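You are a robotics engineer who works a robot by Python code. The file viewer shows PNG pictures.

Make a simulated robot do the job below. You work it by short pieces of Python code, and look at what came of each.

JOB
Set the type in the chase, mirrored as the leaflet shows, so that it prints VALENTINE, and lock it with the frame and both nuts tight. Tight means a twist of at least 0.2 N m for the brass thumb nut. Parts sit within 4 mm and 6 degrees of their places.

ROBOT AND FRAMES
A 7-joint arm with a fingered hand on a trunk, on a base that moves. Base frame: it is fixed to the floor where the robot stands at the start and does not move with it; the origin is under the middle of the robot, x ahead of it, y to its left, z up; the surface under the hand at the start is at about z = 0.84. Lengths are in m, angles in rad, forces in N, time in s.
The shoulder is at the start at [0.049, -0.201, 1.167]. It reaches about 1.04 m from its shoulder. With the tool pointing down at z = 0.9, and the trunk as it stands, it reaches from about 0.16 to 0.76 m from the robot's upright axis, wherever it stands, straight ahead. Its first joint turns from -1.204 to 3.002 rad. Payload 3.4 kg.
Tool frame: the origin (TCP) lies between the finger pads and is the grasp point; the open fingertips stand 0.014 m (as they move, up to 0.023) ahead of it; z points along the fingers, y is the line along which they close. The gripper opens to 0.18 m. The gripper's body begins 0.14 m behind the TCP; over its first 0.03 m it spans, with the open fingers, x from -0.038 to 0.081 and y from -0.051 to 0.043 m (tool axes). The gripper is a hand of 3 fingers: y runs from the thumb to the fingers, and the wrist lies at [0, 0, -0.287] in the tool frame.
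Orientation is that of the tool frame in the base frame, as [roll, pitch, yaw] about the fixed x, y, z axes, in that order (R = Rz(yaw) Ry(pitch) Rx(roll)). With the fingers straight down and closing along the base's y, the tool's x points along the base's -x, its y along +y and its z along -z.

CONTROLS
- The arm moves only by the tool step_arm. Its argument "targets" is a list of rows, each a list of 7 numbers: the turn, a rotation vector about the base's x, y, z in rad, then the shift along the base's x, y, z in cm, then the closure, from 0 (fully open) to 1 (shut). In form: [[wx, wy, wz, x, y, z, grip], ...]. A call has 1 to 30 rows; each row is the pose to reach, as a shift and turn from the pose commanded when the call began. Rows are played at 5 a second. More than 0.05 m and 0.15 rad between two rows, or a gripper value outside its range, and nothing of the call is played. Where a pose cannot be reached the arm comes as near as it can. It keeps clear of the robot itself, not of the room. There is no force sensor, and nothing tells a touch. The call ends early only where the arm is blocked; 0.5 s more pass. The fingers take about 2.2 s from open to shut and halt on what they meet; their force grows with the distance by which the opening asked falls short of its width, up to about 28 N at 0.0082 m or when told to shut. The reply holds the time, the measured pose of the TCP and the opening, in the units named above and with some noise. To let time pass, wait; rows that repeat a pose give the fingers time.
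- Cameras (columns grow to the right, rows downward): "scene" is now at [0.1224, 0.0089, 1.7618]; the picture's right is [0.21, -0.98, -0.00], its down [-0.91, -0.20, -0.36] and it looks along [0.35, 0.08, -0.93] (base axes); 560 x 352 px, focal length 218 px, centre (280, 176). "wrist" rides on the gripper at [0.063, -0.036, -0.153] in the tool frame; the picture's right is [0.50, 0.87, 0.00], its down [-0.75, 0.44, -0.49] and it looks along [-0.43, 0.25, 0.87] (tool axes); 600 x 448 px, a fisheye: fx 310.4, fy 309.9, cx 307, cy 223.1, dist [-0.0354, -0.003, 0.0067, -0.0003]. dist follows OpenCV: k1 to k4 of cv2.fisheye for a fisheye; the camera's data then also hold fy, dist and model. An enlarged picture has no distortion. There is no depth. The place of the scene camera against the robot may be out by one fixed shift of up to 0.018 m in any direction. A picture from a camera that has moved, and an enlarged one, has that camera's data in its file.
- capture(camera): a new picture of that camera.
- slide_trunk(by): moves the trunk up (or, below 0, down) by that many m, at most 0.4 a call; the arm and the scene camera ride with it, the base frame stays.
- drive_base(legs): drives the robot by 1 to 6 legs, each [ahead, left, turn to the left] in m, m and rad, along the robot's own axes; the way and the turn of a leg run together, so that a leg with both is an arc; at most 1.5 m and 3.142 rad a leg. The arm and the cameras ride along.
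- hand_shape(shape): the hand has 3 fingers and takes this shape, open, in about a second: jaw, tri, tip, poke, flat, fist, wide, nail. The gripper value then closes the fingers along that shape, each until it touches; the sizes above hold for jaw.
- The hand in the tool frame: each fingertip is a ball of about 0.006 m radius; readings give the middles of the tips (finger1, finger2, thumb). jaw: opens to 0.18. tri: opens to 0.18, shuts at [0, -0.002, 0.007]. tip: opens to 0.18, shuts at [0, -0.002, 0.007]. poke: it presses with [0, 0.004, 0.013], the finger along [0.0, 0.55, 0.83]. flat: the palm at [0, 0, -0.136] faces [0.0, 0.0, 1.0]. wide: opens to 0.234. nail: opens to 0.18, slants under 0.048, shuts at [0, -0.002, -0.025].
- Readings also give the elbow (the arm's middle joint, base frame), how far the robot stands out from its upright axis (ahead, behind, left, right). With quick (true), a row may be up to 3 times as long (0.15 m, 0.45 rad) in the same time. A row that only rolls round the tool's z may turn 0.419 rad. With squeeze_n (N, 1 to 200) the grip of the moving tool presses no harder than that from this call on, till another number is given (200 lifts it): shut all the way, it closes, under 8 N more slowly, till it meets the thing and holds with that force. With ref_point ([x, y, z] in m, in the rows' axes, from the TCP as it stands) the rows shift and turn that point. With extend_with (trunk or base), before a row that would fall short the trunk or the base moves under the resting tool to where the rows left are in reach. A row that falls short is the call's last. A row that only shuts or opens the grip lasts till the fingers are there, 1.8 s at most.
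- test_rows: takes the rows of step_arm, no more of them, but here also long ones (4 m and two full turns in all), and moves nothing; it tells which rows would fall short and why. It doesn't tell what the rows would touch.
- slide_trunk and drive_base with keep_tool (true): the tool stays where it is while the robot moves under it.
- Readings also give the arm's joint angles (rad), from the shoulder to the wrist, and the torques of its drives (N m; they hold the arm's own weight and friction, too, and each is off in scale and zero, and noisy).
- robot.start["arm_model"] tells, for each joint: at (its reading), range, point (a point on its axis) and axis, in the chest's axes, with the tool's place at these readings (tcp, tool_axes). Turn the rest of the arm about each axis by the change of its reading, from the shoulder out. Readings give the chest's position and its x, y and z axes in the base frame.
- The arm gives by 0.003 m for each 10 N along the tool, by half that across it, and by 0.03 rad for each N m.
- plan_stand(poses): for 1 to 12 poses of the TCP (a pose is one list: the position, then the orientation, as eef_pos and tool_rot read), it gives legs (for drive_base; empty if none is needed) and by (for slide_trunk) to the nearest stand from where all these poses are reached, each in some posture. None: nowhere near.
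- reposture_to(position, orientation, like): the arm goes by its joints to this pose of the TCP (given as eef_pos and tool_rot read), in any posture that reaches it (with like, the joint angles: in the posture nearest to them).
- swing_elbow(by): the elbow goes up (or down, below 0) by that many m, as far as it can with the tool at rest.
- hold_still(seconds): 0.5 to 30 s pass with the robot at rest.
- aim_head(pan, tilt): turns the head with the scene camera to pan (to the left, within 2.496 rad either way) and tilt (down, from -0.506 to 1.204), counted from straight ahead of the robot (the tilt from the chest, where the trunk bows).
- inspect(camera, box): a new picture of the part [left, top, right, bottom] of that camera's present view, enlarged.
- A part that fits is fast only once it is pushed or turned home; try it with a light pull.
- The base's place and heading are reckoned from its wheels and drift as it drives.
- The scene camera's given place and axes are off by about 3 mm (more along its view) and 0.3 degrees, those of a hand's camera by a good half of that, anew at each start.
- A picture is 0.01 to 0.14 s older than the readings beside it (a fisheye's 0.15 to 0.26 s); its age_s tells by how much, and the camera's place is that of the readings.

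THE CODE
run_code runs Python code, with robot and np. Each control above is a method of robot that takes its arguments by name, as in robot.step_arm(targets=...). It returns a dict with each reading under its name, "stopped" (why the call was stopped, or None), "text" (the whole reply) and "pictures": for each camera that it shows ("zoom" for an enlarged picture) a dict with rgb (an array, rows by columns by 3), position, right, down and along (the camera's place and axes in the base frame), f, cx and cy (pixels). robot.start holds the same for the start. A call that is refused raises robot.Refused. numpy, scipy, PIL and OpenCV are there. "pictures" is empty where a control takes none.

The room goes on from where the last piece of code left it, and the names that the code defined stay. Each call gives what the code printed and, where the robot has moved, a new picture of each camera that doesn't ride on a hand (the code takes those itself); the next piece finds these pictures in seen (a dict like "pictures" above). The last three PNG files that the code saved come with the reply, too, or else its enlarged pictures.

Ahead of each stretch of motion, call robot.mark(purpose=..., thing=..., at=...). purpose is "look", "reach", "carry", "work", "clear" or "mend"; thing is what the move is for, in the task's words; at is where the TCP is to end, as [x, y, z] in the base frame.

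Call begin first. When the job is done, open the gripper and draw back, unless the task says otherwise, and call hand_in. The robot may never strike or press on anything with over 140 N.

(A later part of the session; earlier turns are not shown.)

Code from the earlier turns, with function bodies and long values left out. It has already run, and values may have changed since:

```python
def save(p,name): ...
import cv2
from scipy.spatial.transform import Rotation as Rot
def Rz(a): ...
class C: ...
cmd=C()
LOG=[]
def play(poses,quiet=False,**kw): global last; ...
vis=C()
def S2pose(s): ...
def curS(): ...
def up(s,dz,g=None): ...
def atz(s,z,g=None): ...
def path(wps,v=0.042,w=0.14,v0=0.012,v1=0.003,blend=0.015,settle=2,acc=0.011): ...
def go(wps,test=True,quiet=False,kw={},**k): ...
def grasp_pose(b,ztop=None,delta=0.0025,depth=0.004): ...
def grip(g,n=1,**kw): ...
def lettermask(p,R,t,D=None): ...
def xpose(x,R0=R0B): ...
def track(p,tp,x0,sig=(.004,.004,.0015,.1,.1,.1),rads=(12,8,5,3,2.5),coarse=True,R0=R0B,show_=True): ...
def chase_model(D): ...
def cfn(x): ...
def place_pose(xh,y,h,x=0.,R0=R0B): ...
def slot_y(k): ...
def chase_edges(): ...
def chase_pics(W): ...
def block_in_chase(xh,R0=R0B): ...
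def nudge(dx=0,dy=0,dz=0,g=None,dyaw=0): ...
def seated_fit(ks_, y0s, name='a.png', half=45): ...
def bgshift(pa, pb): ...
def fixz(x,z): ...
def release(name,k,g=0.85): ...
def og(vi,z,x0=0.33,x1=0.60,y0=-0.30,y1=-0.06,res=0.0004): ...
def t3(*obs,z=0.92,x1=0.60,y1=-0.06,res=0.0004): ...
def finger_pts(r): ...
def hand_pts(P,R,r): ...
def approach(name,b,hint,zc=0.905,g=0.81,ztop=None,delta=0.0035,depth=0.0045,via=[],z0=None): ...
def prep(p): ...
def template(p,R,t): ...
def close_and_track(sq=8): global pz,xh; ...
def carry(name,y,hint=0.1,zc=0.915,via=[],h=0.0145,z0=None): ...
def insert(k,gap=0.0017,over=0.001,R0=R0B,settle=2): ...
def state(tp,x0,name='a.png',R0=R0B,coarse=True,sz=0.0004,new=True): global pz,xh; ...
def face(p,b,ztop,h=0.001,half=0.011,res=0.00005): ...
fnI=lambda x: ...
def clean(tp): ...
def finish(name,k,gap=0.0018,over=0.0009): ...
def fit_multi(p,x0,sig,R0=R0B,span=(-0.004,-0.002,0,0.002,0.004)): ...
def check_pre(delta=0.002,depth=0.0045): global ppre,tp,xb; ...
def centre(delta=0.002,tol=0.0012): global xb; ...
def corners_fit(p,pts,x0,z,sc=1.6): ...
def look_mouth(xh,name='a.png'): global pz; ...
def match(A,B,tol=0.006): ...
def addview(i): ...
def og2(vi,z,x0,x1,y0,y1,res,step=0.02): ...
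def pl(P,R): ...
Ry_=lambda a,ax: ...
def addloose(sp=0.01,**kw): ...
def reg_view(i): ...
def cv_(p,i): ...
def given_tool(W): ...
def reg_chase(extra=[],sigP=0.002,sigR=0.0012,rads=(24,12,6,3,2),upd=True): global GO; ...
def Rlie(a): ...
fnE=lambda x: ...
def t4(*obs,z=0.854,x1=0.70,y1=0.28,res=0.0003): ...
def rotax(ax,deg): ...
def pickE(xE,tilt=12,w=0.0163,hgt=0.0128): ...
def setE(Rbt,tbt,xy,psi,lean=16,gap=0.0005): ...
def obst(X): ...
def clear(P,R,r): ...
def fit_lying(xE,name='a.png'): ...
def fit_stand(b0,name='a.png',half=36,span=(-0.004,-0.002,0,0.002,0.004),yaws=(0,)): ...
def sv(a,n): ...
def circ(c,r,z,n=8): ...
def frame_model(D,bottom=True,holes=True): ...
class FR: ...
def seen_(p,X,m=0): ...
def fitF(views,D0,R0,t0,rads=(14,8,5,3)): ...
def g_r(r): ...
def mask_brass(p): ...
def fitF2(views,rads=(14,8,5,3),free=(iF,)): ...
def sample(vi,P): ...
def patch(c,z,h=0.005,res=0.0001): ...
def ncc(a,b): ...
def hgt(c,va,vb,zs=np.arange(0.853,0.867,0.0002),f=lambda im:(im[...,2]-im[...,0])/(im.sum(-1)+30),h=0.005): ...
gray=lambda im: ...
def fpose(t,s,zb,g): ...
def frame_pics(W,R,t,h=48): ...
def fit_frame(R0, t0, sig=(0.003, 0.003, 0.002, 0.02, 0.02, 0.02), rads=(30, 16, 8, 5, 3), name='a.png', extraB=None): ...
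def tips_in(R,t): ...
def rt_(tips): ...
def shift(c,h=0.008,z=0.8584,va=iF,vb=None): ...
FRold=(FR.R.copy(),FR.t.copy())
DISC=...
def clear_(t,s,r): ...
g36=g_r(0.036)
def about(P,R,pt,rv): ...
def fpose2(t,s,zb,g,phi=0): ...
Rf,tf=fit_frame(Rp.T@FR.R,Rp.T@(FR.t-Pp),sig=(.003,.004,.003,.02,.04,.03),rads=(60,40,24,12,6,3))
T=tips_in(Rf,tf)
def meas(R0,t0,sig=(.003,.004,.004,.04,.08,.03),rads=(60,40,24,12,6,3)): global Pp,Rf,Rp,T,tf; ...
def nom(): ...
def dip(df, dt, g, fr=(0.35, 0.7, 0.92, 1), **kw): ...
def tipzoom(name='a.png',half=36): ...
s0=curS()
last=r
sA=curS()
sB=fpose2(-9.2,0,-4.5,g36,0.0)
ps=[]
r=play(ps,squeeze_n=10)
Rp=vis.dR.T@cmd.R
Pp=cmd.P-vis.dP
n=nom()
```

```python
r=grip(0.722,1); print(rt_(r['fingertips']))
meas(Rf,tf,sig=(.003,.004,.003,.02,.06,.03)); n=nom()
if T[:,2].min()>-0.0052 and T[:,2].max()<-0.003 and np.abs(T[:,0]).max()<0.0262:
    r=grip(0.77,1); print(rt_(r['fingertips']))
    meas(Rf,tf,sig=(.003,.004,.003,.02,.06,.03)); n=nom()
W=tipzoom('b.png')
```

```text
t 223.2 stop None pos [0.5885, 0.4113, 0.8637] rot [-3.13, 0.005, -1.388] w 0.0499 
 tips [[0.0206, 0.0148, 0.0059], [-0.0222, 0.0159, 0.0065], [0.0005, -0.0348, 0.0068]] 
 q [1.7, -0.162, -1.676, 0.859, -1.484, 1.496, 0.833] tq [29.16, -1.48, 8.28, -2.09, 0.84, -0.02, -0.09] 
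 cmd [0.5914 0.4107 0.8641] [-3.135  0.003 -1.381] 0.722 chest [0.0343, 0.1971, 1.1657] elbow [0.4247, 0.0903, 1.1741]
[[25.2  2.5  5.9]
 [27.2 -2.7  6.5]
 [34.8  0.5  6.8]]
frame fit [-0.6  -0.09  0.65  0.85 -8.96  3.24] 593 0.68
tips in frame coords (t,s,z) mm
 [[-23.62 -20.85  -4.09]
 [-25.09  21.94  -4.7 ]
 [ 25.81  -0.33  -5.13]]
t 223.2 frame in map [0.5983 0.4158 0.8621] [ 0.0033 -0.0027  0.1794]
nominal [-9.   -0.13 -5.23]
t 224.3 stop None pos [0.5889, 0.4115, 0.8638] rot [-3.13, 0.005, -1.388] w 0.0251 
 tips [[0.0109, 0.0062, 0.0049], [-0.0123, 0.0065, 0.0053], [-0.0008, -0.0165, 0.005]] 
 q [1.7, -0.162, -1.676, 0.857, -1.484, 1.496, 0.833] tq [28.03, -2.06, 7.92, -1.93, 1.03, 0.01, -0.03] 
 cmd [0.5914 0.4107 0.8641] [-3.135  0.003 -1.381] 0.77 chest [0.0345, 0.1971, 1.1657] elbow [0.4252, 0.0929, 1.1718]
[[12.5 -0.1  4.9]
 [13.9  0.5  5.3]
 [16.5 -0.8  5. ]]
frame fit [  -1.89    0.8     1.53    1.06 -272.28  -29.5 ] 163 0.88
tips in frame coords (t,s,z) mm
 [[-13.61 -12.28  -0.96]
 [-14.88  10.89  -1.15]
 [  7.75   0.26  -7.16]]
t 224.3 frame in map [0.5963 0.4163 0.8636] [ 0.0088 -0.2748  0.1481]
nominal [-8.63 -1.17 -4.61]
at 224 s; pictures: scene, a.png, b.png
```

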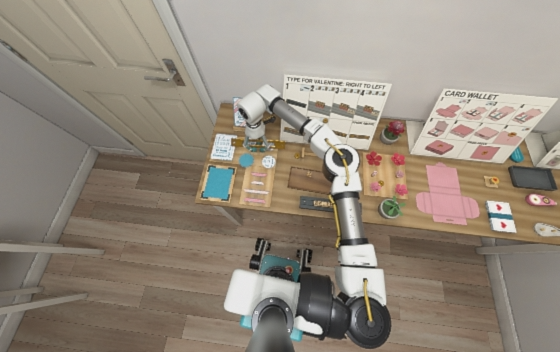

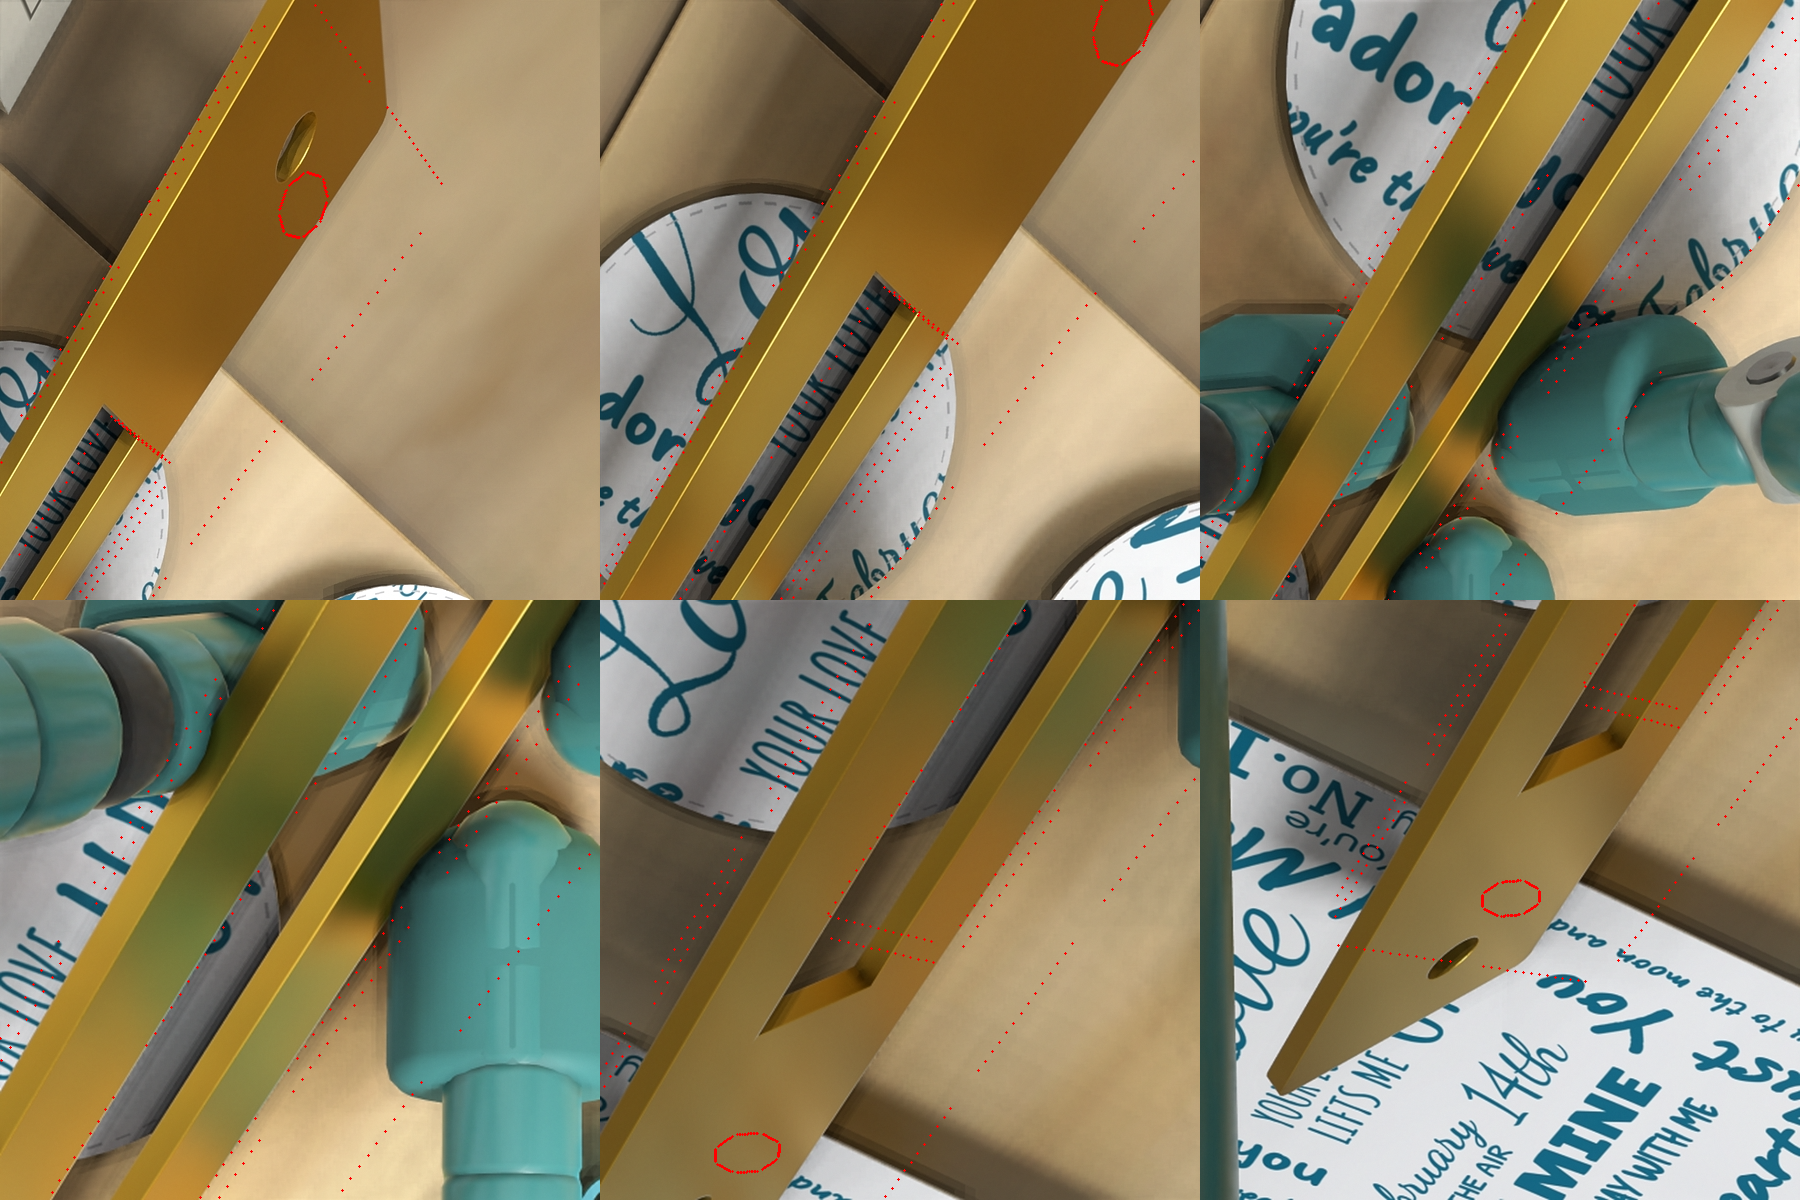

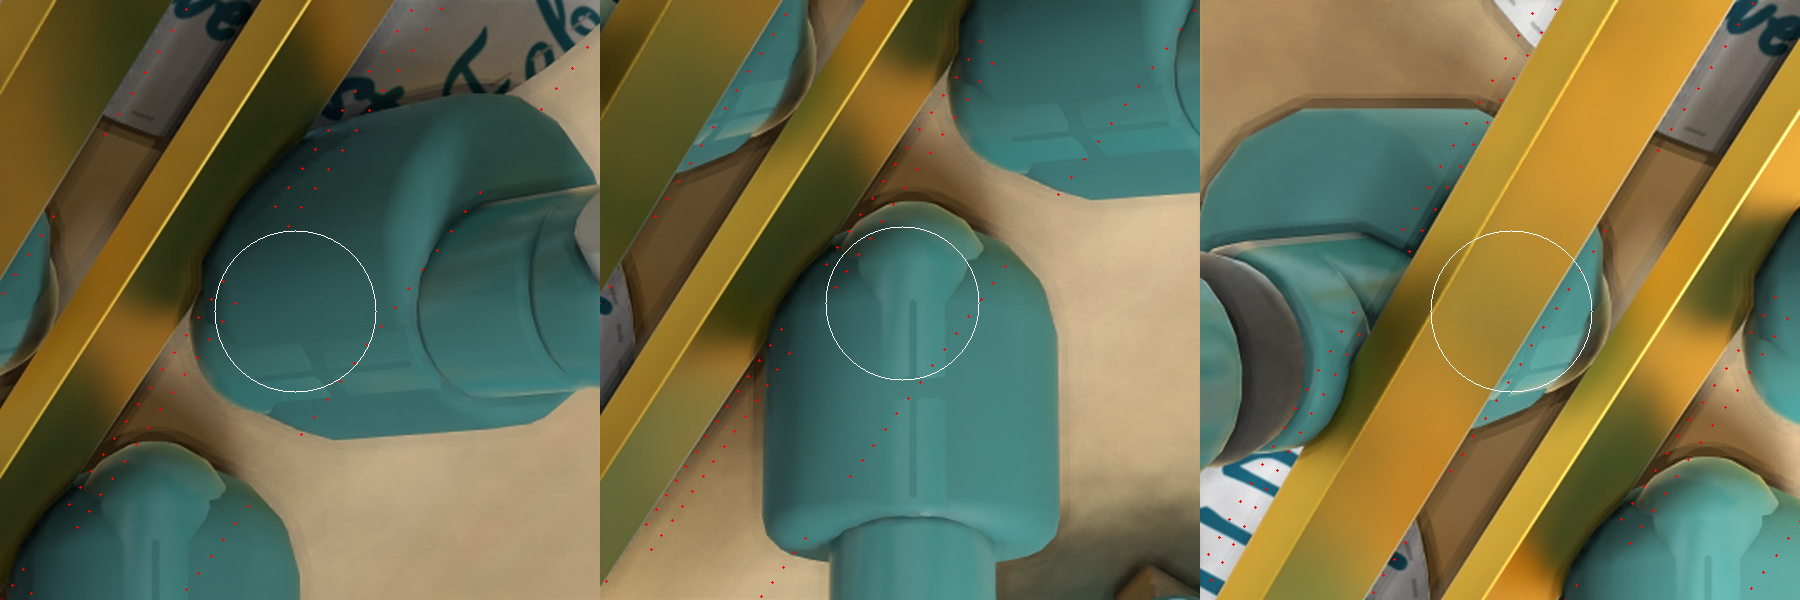

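```python
r=grip(g36,3); print(rt_(r['fingertips']))
Rp=vis.dR.T@cmd.R; Pp=cmd.P-vis.dP
meas(Rp.T@FR.R,Rp.T@(FR.t-Pp),sig=(.004,.004,.003,.02,.1,.03)); n=nom()
sv(cv2.resize(np.array(fit_frame.W['rgb']).astype(np.uint8),None,fx=2,fy=2),'b.png')
```

```text
t 225.7 stop None pos [0.5887, 0.4115, 0.8638] rot [-3.13, 0.005, -1.388] w 0.0598 
 tips [[0.032, 0.0192, 0.0075], [-0.0305, 0.0191, 0.0087], [0.0002, -0.0365, 0.0078]] 
 q [1.7, -0.162, -1.676, 0.857, -1.484, 1.496, 0.833] tq [28.44, -1.13, 7.92, -1.62, 0.98, 0.05, -0.07] 
 cmd [0.5914 0.4107 0.8641] [-3.135  0.003 -1.381] 0.669 chest [0.0344, 0.1971, 1.1657] elbow [0.4252, 0.0929, 1.1718]
[[37.3  0.6  7.5]
 [36.  -1.3  8.7]
 [36.5  0.2  7.8]]
frame fit [-0.37  0.89  0.07 -0.21 -2.08 13.53] 626 0.68
tips in frame coords (t,s,z) mm
 [[-28.45 -32.98  -5.32]
 [-28.24  29.52  -6.47]
 [ 27.3   -1.28  -5.36]]
t 225.7 frame in map [0.5983 0.4168 0.8615] [0.0023 0.0042 0.1897]
nominal [-9.2  -1.01 -4.71]
at 226 s; pictures: scene, a.png, b.png
```

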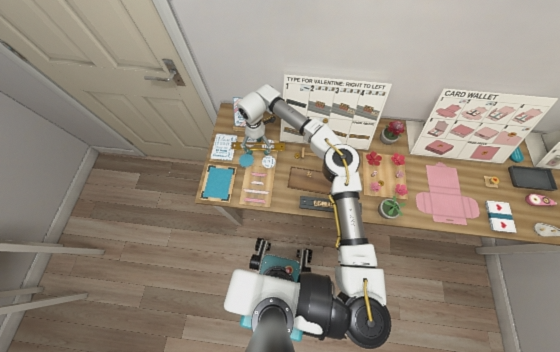

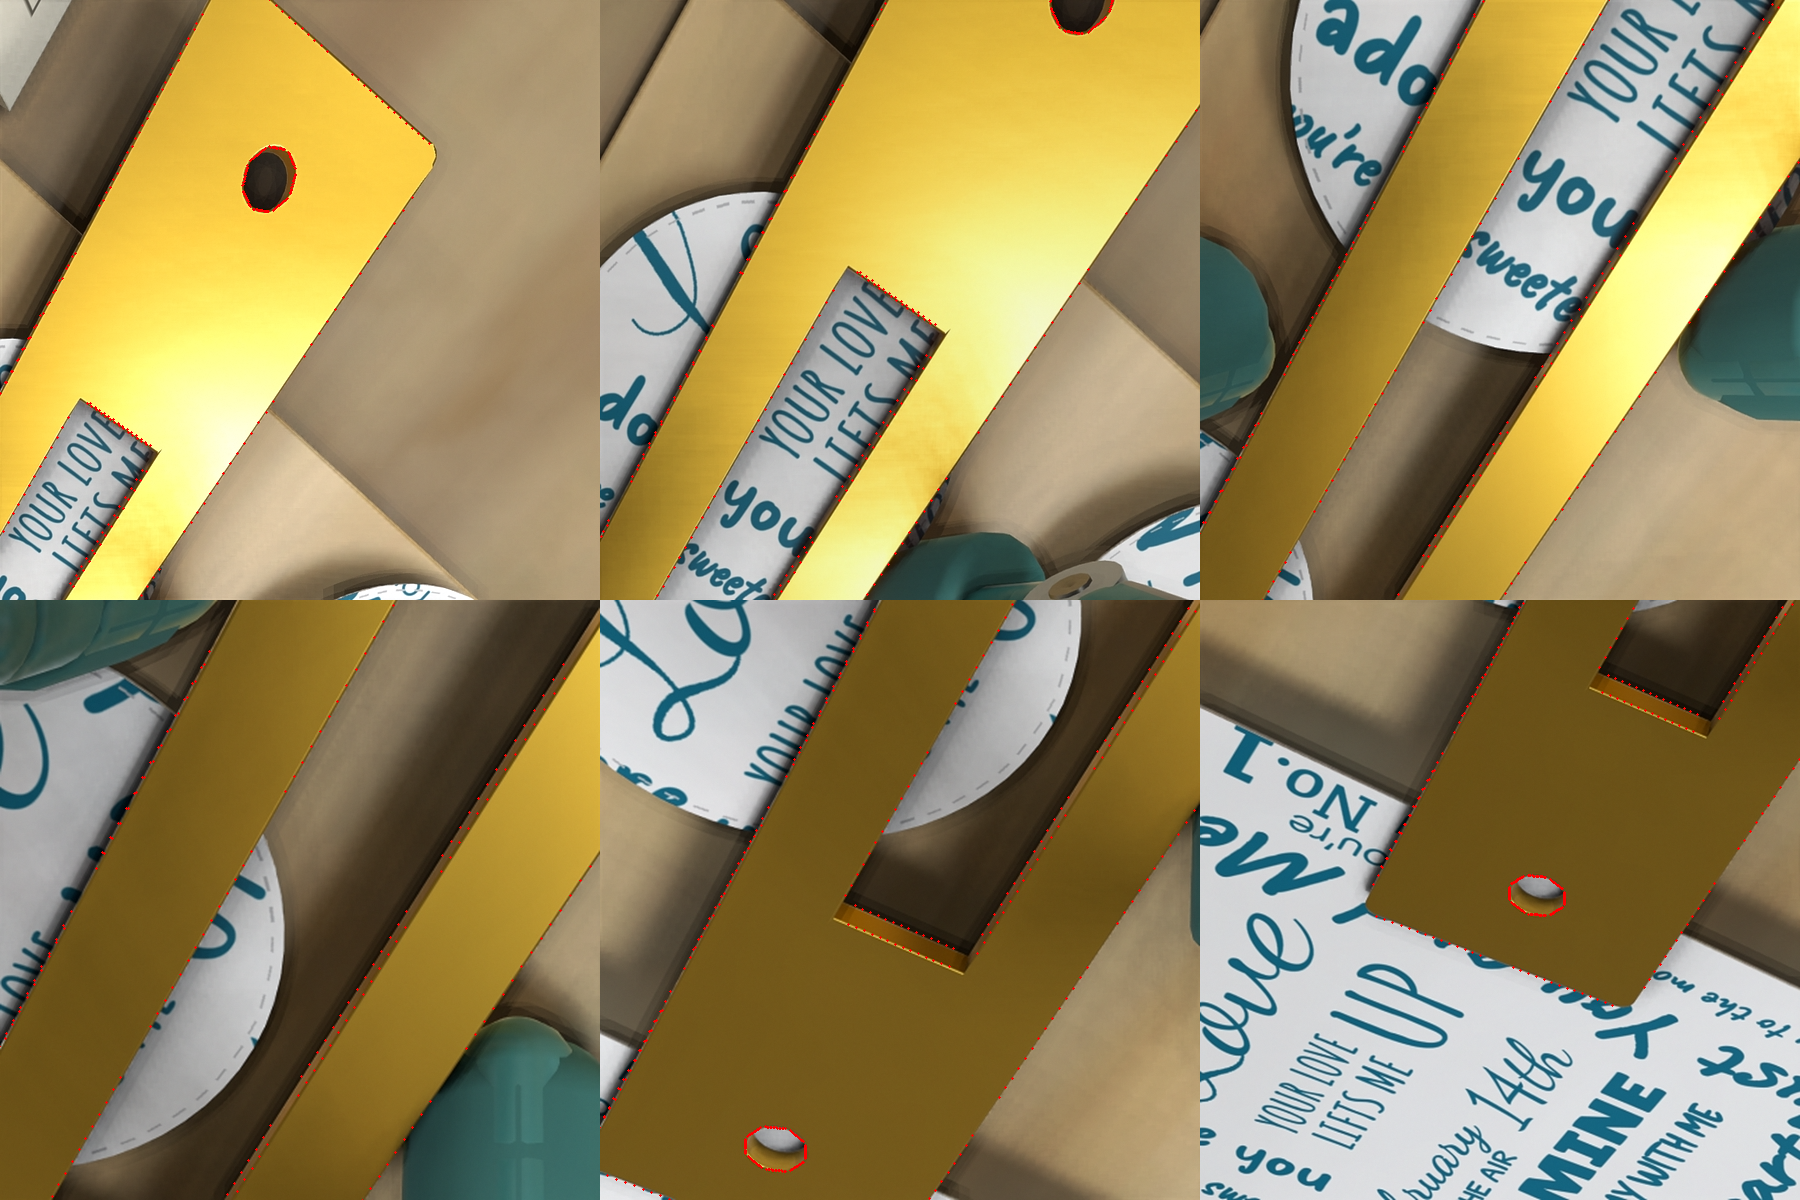

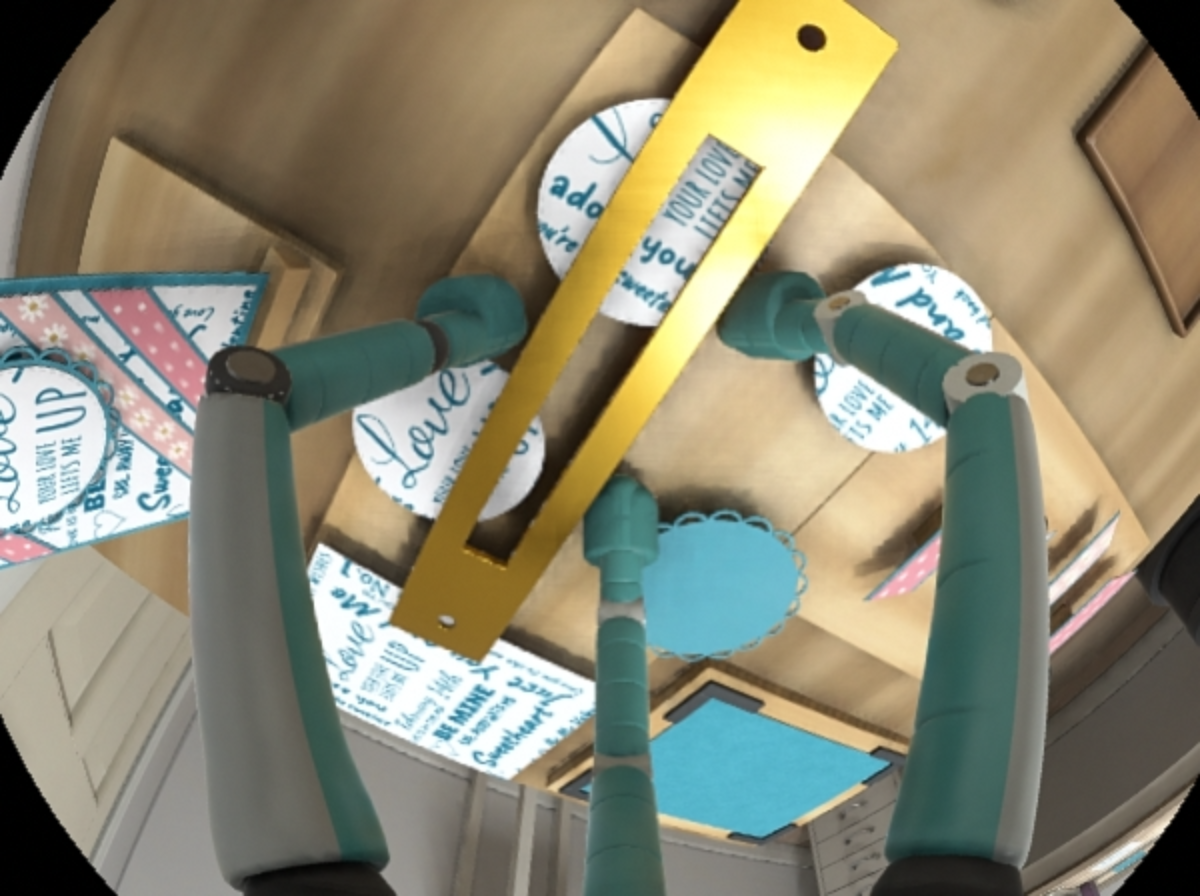

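```python
import inspect as _ins
W=robot.capture(camera='wrist')['pictures']['wrist']; save(W,'w.png')
S=robot.capture(camera='scene')['pictures']['scene']
sv(cv2.resize(np.array(S['rgb']).astype(np.uint8),None,fx=2,fy=2,interpolation=cv2.INTER_CUBIC),'s.png')
tipzoom('a.png')
print(DISC)
```

```text
{'d2': ((0.6148, 0.3697), 30.6), 'love': ((0.6183, 0.4604), 30.6), 'scallop': ((0.5156, 0.452), 35.6), 'd3': ((0.531, 0.347), 30.6)}
at 226 s; pictures: w.png, s.png, a.png
```

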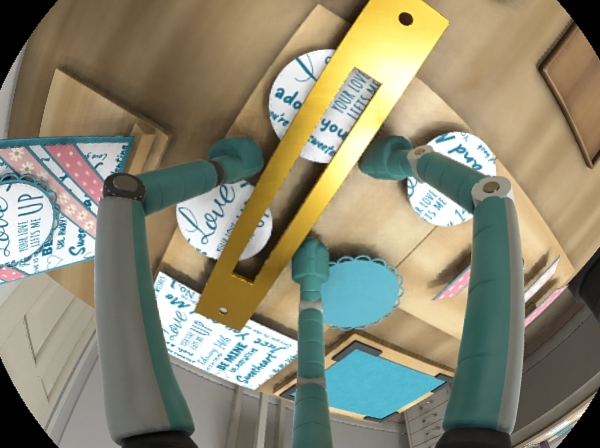

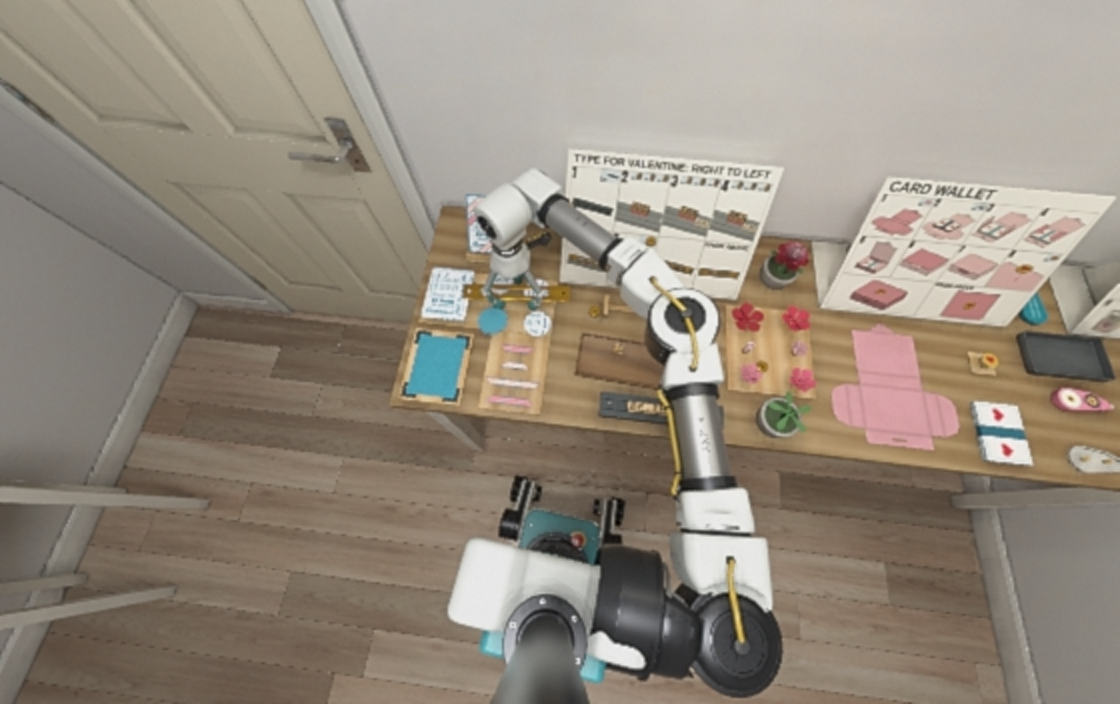

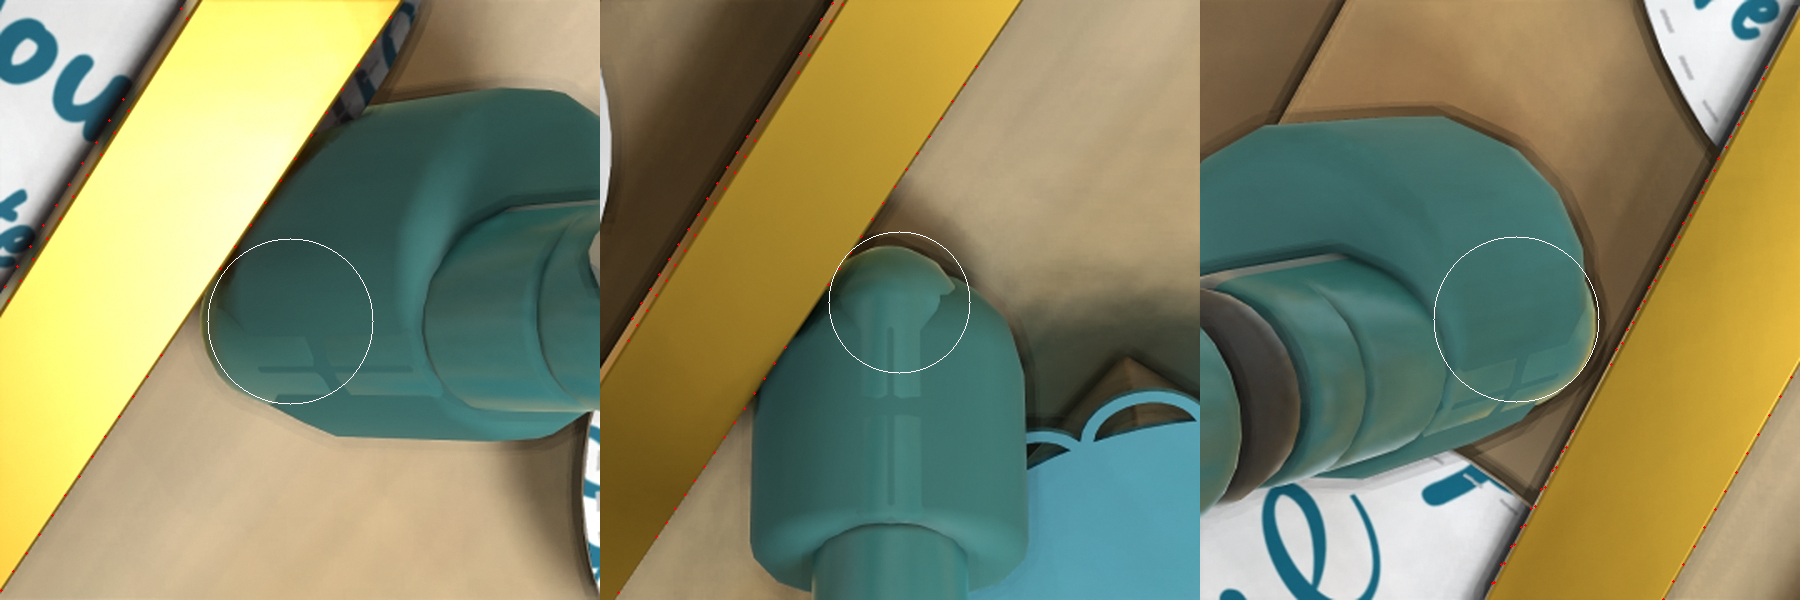

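```python
for i,r in enumerate(LOG):
    if r['time_s']>165:
        print(i,r['time_s'],np.round(np.array(r['eef_pos'])*1000,1),'w',r['width'],(np.array(r['fingertips'])*1000).round(1).tolist(),'tq',r['joint torques'][0],r['joint torques'][3])
print(last['text'])
```

```text
70 166.1 [583.3 396.9 867.3] w 0.0502 [[24.1, 17.5, 6.8], [-24.5, 16.6, 6.9], [0.6, -33.3, 7.5]] tq 27.81 -2.07
71 168.0 [585.8 396.6 890.9] w 0.0522 [[27.6, 16.0, 6.4], [-27.6, 16.4, 7.0], [-0.2, -32.7, 6.6]] tq 28.77 -2.04
72 170.3 [584.4 399.5 865.5] w 0.0596 [[30.7, 18.4, 7.6], [-30.4, 18.2, 7.5], [-0.5, -36.6, 6.6]] tq 28.05 -1.73
73 171.8 [584.2 399.6 865.6] w 0.0515 [[29.8, 17.1, 6.5], [-19.5, 12.4, 8.1], [-0.3, -38.2, 7.3]] tq 28.76 -2.1
74 174.3 [585.7 411.7 863.8] w 0.0596 [[31.4, 18.2, 7.5], [-31.0, 17.0, 7.6], [0.2, -37.3, 7.1]] tq 27.87 -1.71
75 175.8 [585.6 411.7 864. ] w 0.0522 [[25.2, 15.9, 7.4], [-24.6, 16.4, 7.6], [-0.2, -33.9, 5.9]] tq 27.95 -2.03
76 178.5 [585.8 411.7 863.6] w 0.0444 [[7.6, 14.2, 2.8], [-8.5, 14.1, 2.5], [-0.2, -33.9, 5.9]] tq 28.44 -1.56
77 179.8 [586.8 408.8 868.9] w 0.0444 [[8.8, 13.7, 2.4], [-8.9, 14.3, 3.1], [0.1, -33.0, 7.7]] tq 29.73 -2.08
78 182.3 [585.8 401.  863.7] w 0.0614 [[32.0, 19.7, 7.1], [-32.4, 18.7, 7.0], [-0.1, -37.3, 7.1]] tq 28.28 -1.94
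79 183.8 [585.7 409.5 864.1] w 0.0586 [[30.8, 18.1, 6.5], [-30.5, 18.0, 6.6], [0.6, -36.0, 7.6]] tq 28.73 -1.78
80 185.3 [585.7 409.5 864.5] w 0.0509 [[25.1, 15.8, 6.5], [-24.4, 16.3, 7.0], [0.2, -34.3, 8.2]] tq 27.81 -2.26
81 186.2 [585.8 409.6 864. ] w 0.0458 [[15.7, 15.1, 4.8], [-14.9, 15.5, 4.1], [-0.3, -32.7, 6.7]] tq 28.98 -1.93
82 187.9 [585.7 409.6 876. ] w 0.0449 [[12.4, 15.2, 3.6], [-13.0, 14.2, 3.8], [0.2, -31.2, 7.0]] tq 29.89 -1.96
83 191.1 [590.1 400.8 864.8] w 0.0608 [[30.6, 19.2, 6.9], [-32.5, 18.7, 7.4], [0.6, -37.5, 7.9]] tq 28.02 -1.89
84 192.7 [588.2 412.2 862.5] w 0.0577 [[29.9, 17.8, 6.9], [-30.3, 18.9, 7.2], [0.6, -36.4, 7.6]] tq 27.67 -1.63
85 194.1 [588.1 412.3 862.1] w 0.05 [[25.5, 16.8, 7.2], [-26.3, 17.2, 6.8], [0.3, -33.3, 7.1]] tq 29.37 -1.68
86 195.6 [587.5 412.8 871.1] w 0.0502 [[26.0, 16.7, 6.7], [-26.7, 17.1, 7.0], [0.5, -33.1, 8.2]] tq 30.11 -2.22
87 198.9 [589.  409.1 864.4] w 0.0604 [[32.3, 18.4, 7.7], [-30.6, 17.7, 6.9], [0.2, -35.4, 7.5]] tq 28.86 -2.04
88 201.4 [586.  413.9 865.7] w 0.0507 [[21.8, 15.1, 5.9], [-20.9, 16.8, 6.2], [-0.2, -33.8, 6.7]] tq 27.98 -1.86
89 204.1 [587.  412.7 867.6] w 0.0403 [[18.9, 14.3, 6.8], [-19.2, 16.1, 6.9], [0.0, -26.9, 7.1]] tq 21.37 -1.84
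90 205.5 [588.3 411.8 872.1] w 0.0611 [[30.5, 17.8, 7.8], [-31.1, 18.2, 7.2], [0.1, -36.4, 6.9]] tq 28.51 -1.91
91 208.2 [587.1 412.2 860.1] w 0.0513 [[24.6, 15.7, 6.5], [-26.4, 15.7, 7.4], [-0.5, -32.6, 6.5]] tq 29.17 -1.74
92 209.8 [587.4 412.1 869.8] w 0.0474 [[25.4, 14.7, 7.2], [-25.4, 15.2, 7.2], [0.5, -30.5, 7.3]] tq 28.14 -2.29
93 213.5 [589.1 412.4 862.8] w 0.0642 [[33.5, 20.0, 6.9], [-33.2, 19.2, 7.5], [0.3, -37.7, 7.3]] tq 28.17 -1.77
94 215.0 [589.  412.3 863. ] w 0.0495 [[24.0, 16.0, 6.2], [-22.1, 15.6, 6.6], [0.4, -33.0, 6.4]] tq 28.59 -2.17
95 216.5 [589.9 411.1 861.3] w 0.0445 [[25.1, 14.1, 8.3], [-24.8, 15.4, 8.3], [-0.2, -33.8, 8.9]] tq 27.97 -2.27
96 217.6 [588.8 412.8 861.2] w 0.0424 [[23.1, 16.0, 8.1], [-24.3, 15.4, 8.0], [0.5, -30.2, 7.5]] tq 29.63 -1.65
97 219.0 [589.6 412.9 869.2] w 0.0427 [[23.0, 12.9, 7.2], [-23.7, 14.5, 7.3], [0.1, -27.5, 6.2]] tq 28.61 -2.04
98 221.9 [588.7 411.2 863.7] w 0.0603 [[30.8, 18.1, 7.2], [-31.8, 18.4, 6.7], [-0.1, -35.9, 7.2]] tq 27.99 -1.67
99 223.2 [588.5 411.3 863.7] w 0.0499 [[20.6, 14.8, 5.9], [-22.2, 15.9, 6.5], [0.5, -34.8, 6.8]] tq 29.16 -2.09
100 224.3 [588.9 411.5 863.8] w 0.0251 [[10.9, 6.2, 4.9], [-12.3, 6.5, 5.3], [-0.8, -16.5, 5.0]] tq 28.03 -1.93
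101 225.7 [588.7 411.5 863.8] w 0.0598 [[32.0, 19.2, 7.5], [-30.5, 19.1, 8.7], [0.2, -36.5, 7.8]] tq 28.44 -1.62
time_s: 225.7
eef_pos: [0.5887, 0.4115, 0.8638]
tool_rot: [-3.13, 0.005, -1.388]
width: 0.0598
shape: jaw
fingertips: [[0.032, 0.0192, 0.0075], [-0.0305, 0.0191, 0.0087], [0.0002, -0.0365, 0.0078]]
joint angles: [1.7, -0.162, -1.676, 0.857, -1.484, 1.496, 0.833]
joint torques: [28.44, -1.13, 7.92, -1.62, 0.98, 0.05, -0.07]
elbow: [0.4252, 0.0929, 1.1718]
joints allow a turn about the tool's z of: [2.094, -3.665]
trunk travel left (down, up): [-0.276, 0.266]
robot x, y, heading: [0.0016, 0.2002, 0.005]
stands out: [0.692, 0.262, 0.277, 0.27]
chest position: [0.0344, 0.1971, 1.1657]
chest axes: [[0.9947, 0.0012, -0.1026], [-0.0011, 1.0, 0.0008], [0.1026, -0.0007, 0.9947]]
head pan, tilt: [0.216, 1.201]
at 226 s; pictures: none, as the robot has not moved
```

```python
meas(Rf,tf,rads=(24,12,6,3)); nom()
FR.t=Pp+Rp@tf; FR.R=Rp@Rf
print(FR.t,Rot.from_matrix(FR.R).as_euler('xyz'))
s1=fpose2(-9.2,0.2,-3.4,g36,0.017)
print(s1-curS())
robot.mark(purpose='mend',thing='frame',at=[float(v) for v in s1[:3]])
play([S2pose(s1)]*3); cmd.yaw=s1[3]
R_=vis.dR.T@cmd.R; P_=cmd.P-vis.dP
meas(R_.T@FR.R,R_.T@(FR.t-P_),rads=(24,12,6,3)); nom()
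def nomtips(r=33):
    P=np.array([[r*.866,r*.5,7],[-r*.866,r*.5,7],[0,-r,7]])/1000
    o=((P-tf)@Rf*1000).round(2); print('nominal tips',o.tolist()); return o
nomtips()
```

```text
frame fit [-0.01  0.    0.01  0.31 -0.07  0.14] 623 0.69
tips in frame coords (t,s,z) mm
 [[-28.45 -32.98  -5.32]
 [-28.23  29.52  -6.49]
 [ 27.31  -1.28  -5.37]]
t 225.7 frame in map [0.5983 0.4168 0.8615] [0.0026 0.0041 0.1899]
nominal [-9.19 -1.02 -4.72]
[0.59831532 0.41681786 0.86148854] [0.00263017 0.00413715 0.18988955]
[-0.00032094  0.00117562  0.00132658  0.00185846  0.00208876 -0.01269181
  0.        ]
t 226.4 stop None pos [0.5881, 0.413, 0.8648] rot [-3.124, 0.007, -1.379] w 0.0599 
 tips [[0.032, 0.0192, 0.0075], [-0.0305, 0.0191, 0.0087], [0.0002, -0.0365, 0.0078]] 
 q [1.703, -0.161, -1.676, 0.867, -1.487, 1.491, 0.833] tq [28.58, -0.6, 7.65, -1.63, 0.8, -0.06, -0.11] 
 cmd [0.5911 0.4118 0.8654] [-3.123  0.003 -1.379] 0.669 chest [0.0344, 0.1971, 1.1657] elbow [0.4215, 0.0913, 1.1707]
frame fit [-0.03  0.4   0.57 -0.75 -8.77 -3.06] 623 0.7
tips in frame coords (t,s,z) mm
 [[-28.3  -32.28  -4.57]
 [-28.38  30.22  -5.72]
 [ 27.31  -0.31  -4.39]]
t 226.4 frame in map [0.5982 0.4172 0.8621] [ 0.0019 -0.0046  0.1868]
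nominal [-9.2  -0.23 -3.89]
nominal tips [[-25.61, -28.85, -4.05], [-25.79, 28.3, -4.0], [23.8, -0.13, -3.62]]
at 226 s; pictures: scene, a.png
```

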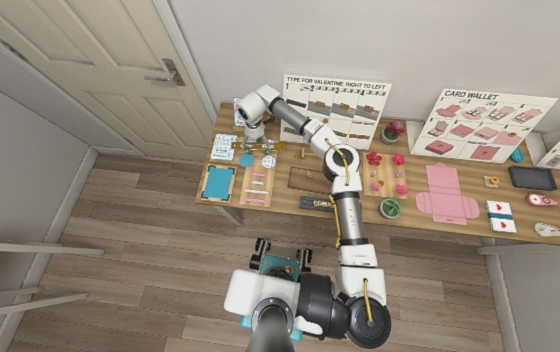

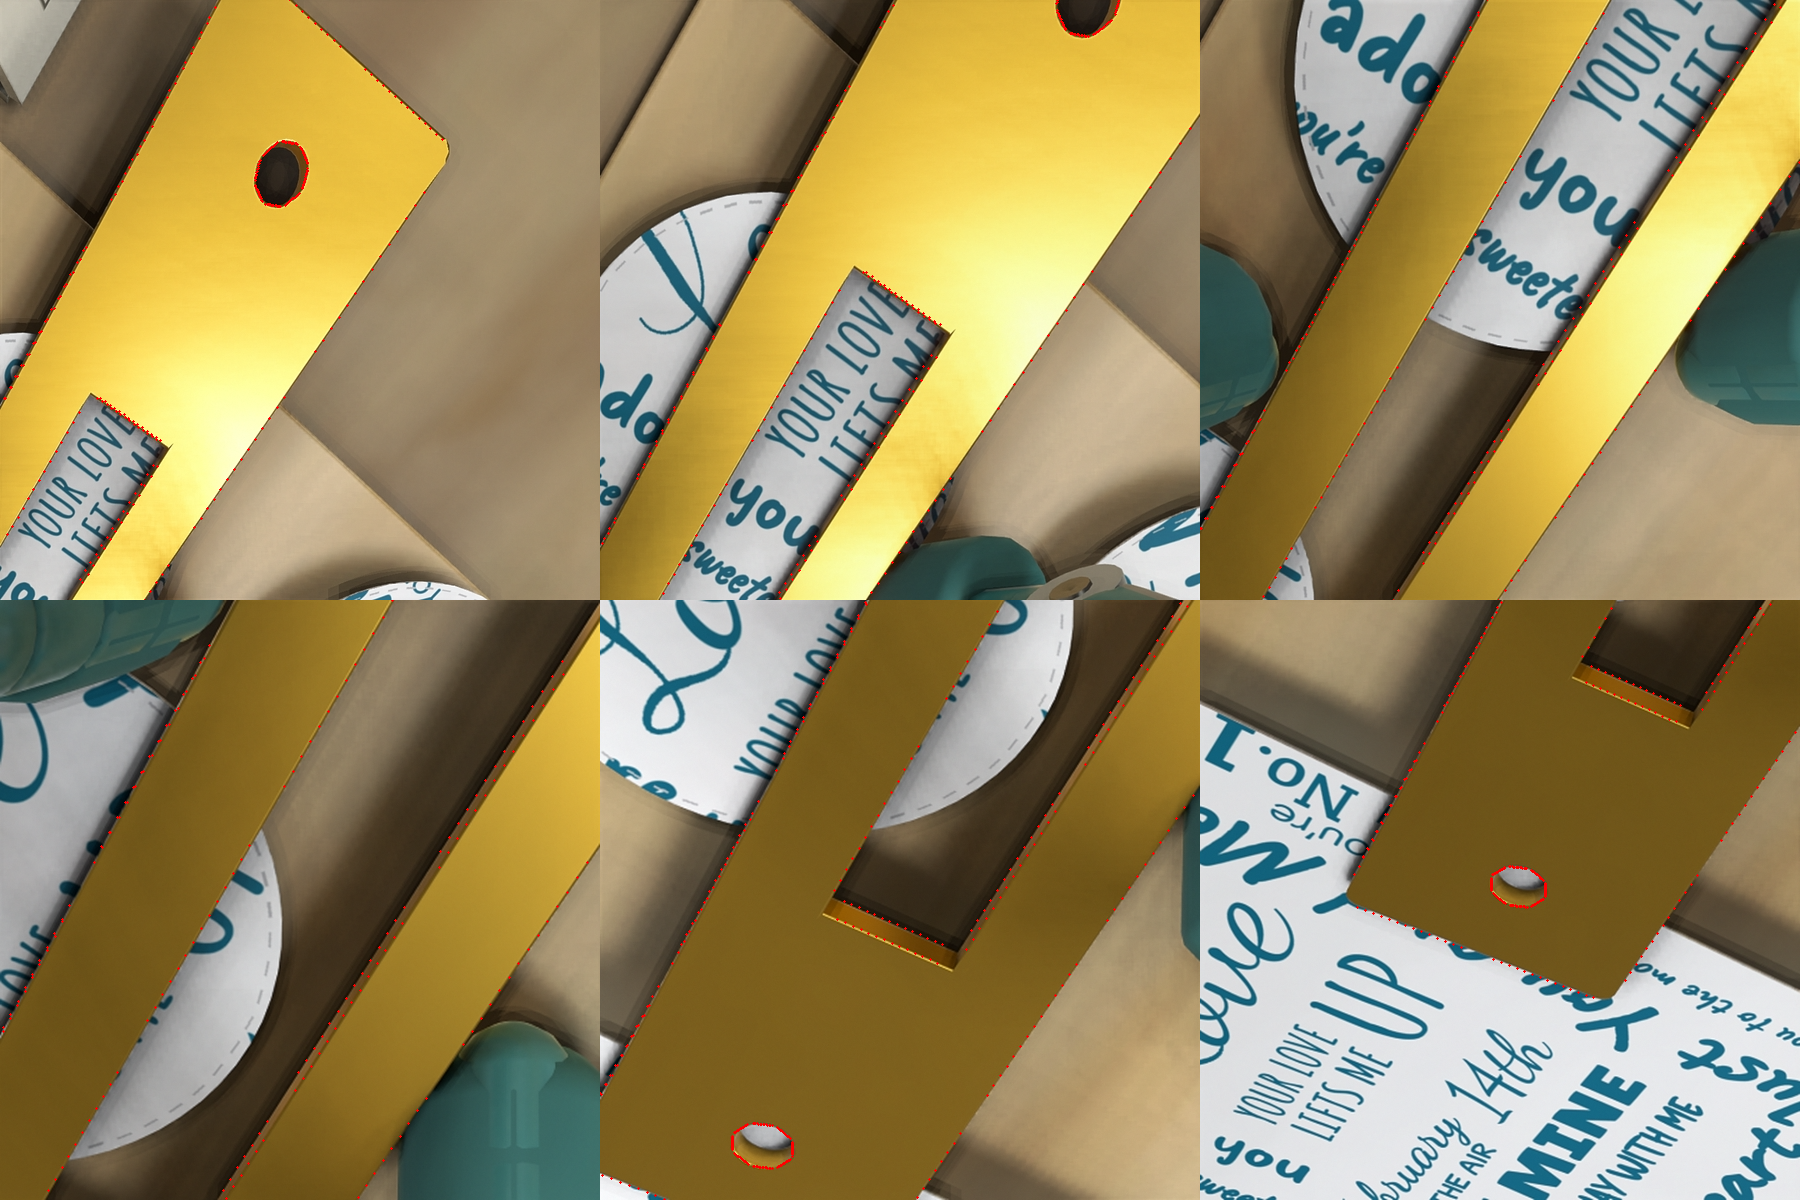

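```python
r=grip(0.72,1,squeeze_n=10); print(rt_(r['fingertips']))
meas(Rf,tf,rads=(40,24,12,6,3)); nom(); nomtips()
tipzoom('a.png')
```

```text
t 227.7 stop None pos [0.5881, 0.413, 0.865] rot [-3.124, 0.007, -1.379] w 0.0511 
 tips [[0.0232, 0.0159, 0.0063], [-0.0228, 0.0157, 0.007], [0.0003, -0.0341, 0.0073]] 
 q [1.703, -0.161, -1.676, 0.867, -1.487, 1.491, 0.833] tq [28.13, -1.6, 7.89, -2.25, 0.79, -0.1, -0.13] 
 cmd [0.5911 0.4118 0.8654] [-3.123  0.003 -1.379] 0.72 chest [0.0343, 0.1971, 1.1657] elbow [0.4215, 0.0913, 1.1707]
[[28.   2.2  6.3]
 [27.6 -2.2  7. ]
 [34.1  0.3  7.3]]
frame fit [-0.14 -0.42 -0.05 -0.91  4.77 -3.13] 594 0.67
tips in frame coords (t,s,z) mm
 [[-24.8  -23.13  -3.42]
 [-24.88  22.87  -4.05]
 [ 25.07   0.08  -3.74]]
t 227.7 frame in map [0.5981 0.4168 0.862 ] [0.001  0.0001 0.1837]
nominal [-9.04  0.17 -3.88]
nominal tips [[-25.36, -28.51, -4.14], [-25.71, 28.64, -4.05], [23.96, 0.37, -3.45]]
at 228 s; pictures: scene, a.png
```

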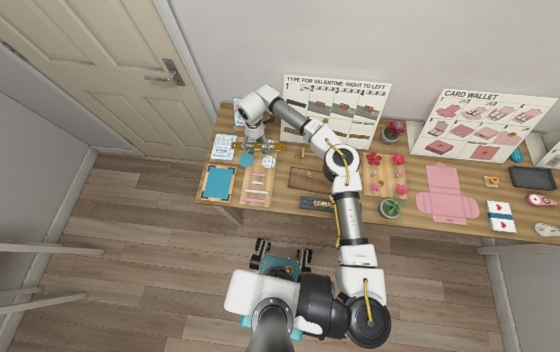

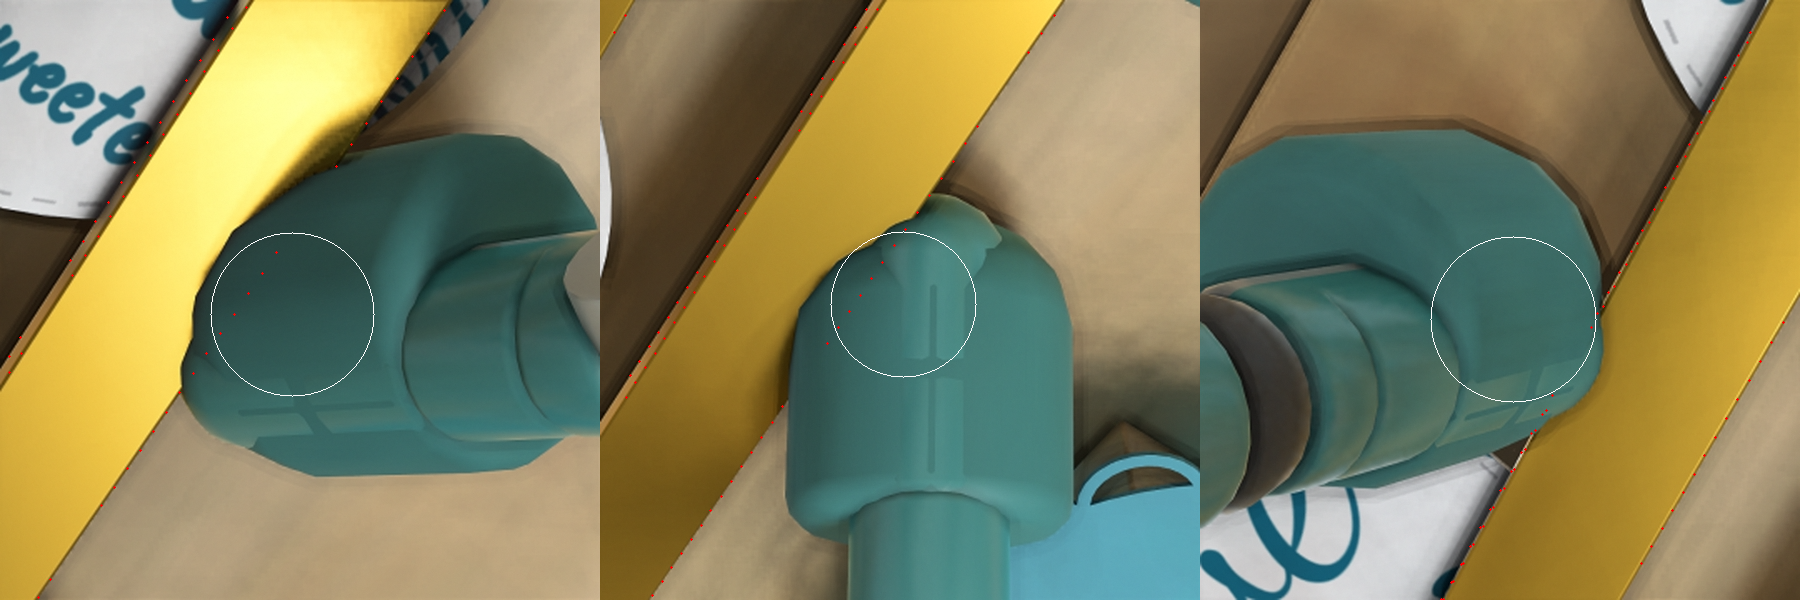

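```python
r=grip(0.77,1,squeeze_n=10); print(rt_(r['fingertips']))
meas(Rf,tf,rads=(60,40,24,12,6,3)); nom(); nomtips()
tipzoom('a.png')
```

```text
t 228.8 stop None pos [0.5882, 0.4131, 0.8647] rot [-3.123, 0.007, -1.377] w 0.0492 
 tips [[0.0197, 0.0137, 0.0056], [-0.0203, 0.0134, 0.0061], [0.0003, -0.0341, 0.0073]] 
 q [1.703, -0.161, -1.676, 0.867, -1.487, 1.489, 0.833] tq [28.85, -0.67, 7.95, -2.08, 0.87, -0.07, -0.06] 
 cmd [0.5911 0.4118 0.8654] [-3.123  0.003 -1.379] 0.77 chest [0.0344, 0.1971, 1.1657] elbow [0.4215, 0.0913, 1.1707]
[[23.9  2.   5.6]
 [24.3 -1.5  6.1]
 [34.1  0.3  7.3]]
frame fit [ 1.11  0.04 -0.01 -0.08  1.19  0.1 ] 594 0.67
tips in frame coords (t,s,z) mm
 [[-23.74 -19.66  -2.71]
 [-23.67  20.34  -3.13]
 [ 23.96   0.03  -3.69]]
t 228.8 frame in map [0.5992 0.417  0.862 ] [0.0009 0.0013 0.1838]
nominal [-10.14   0.13  -3.88]
nominal tips [[-26.46, -28.55, -4.16], [-26.81, 28.61, -4.06], [22.86, 0.33, -3.41]]
at 229 s; pictures: scene, a.png
```

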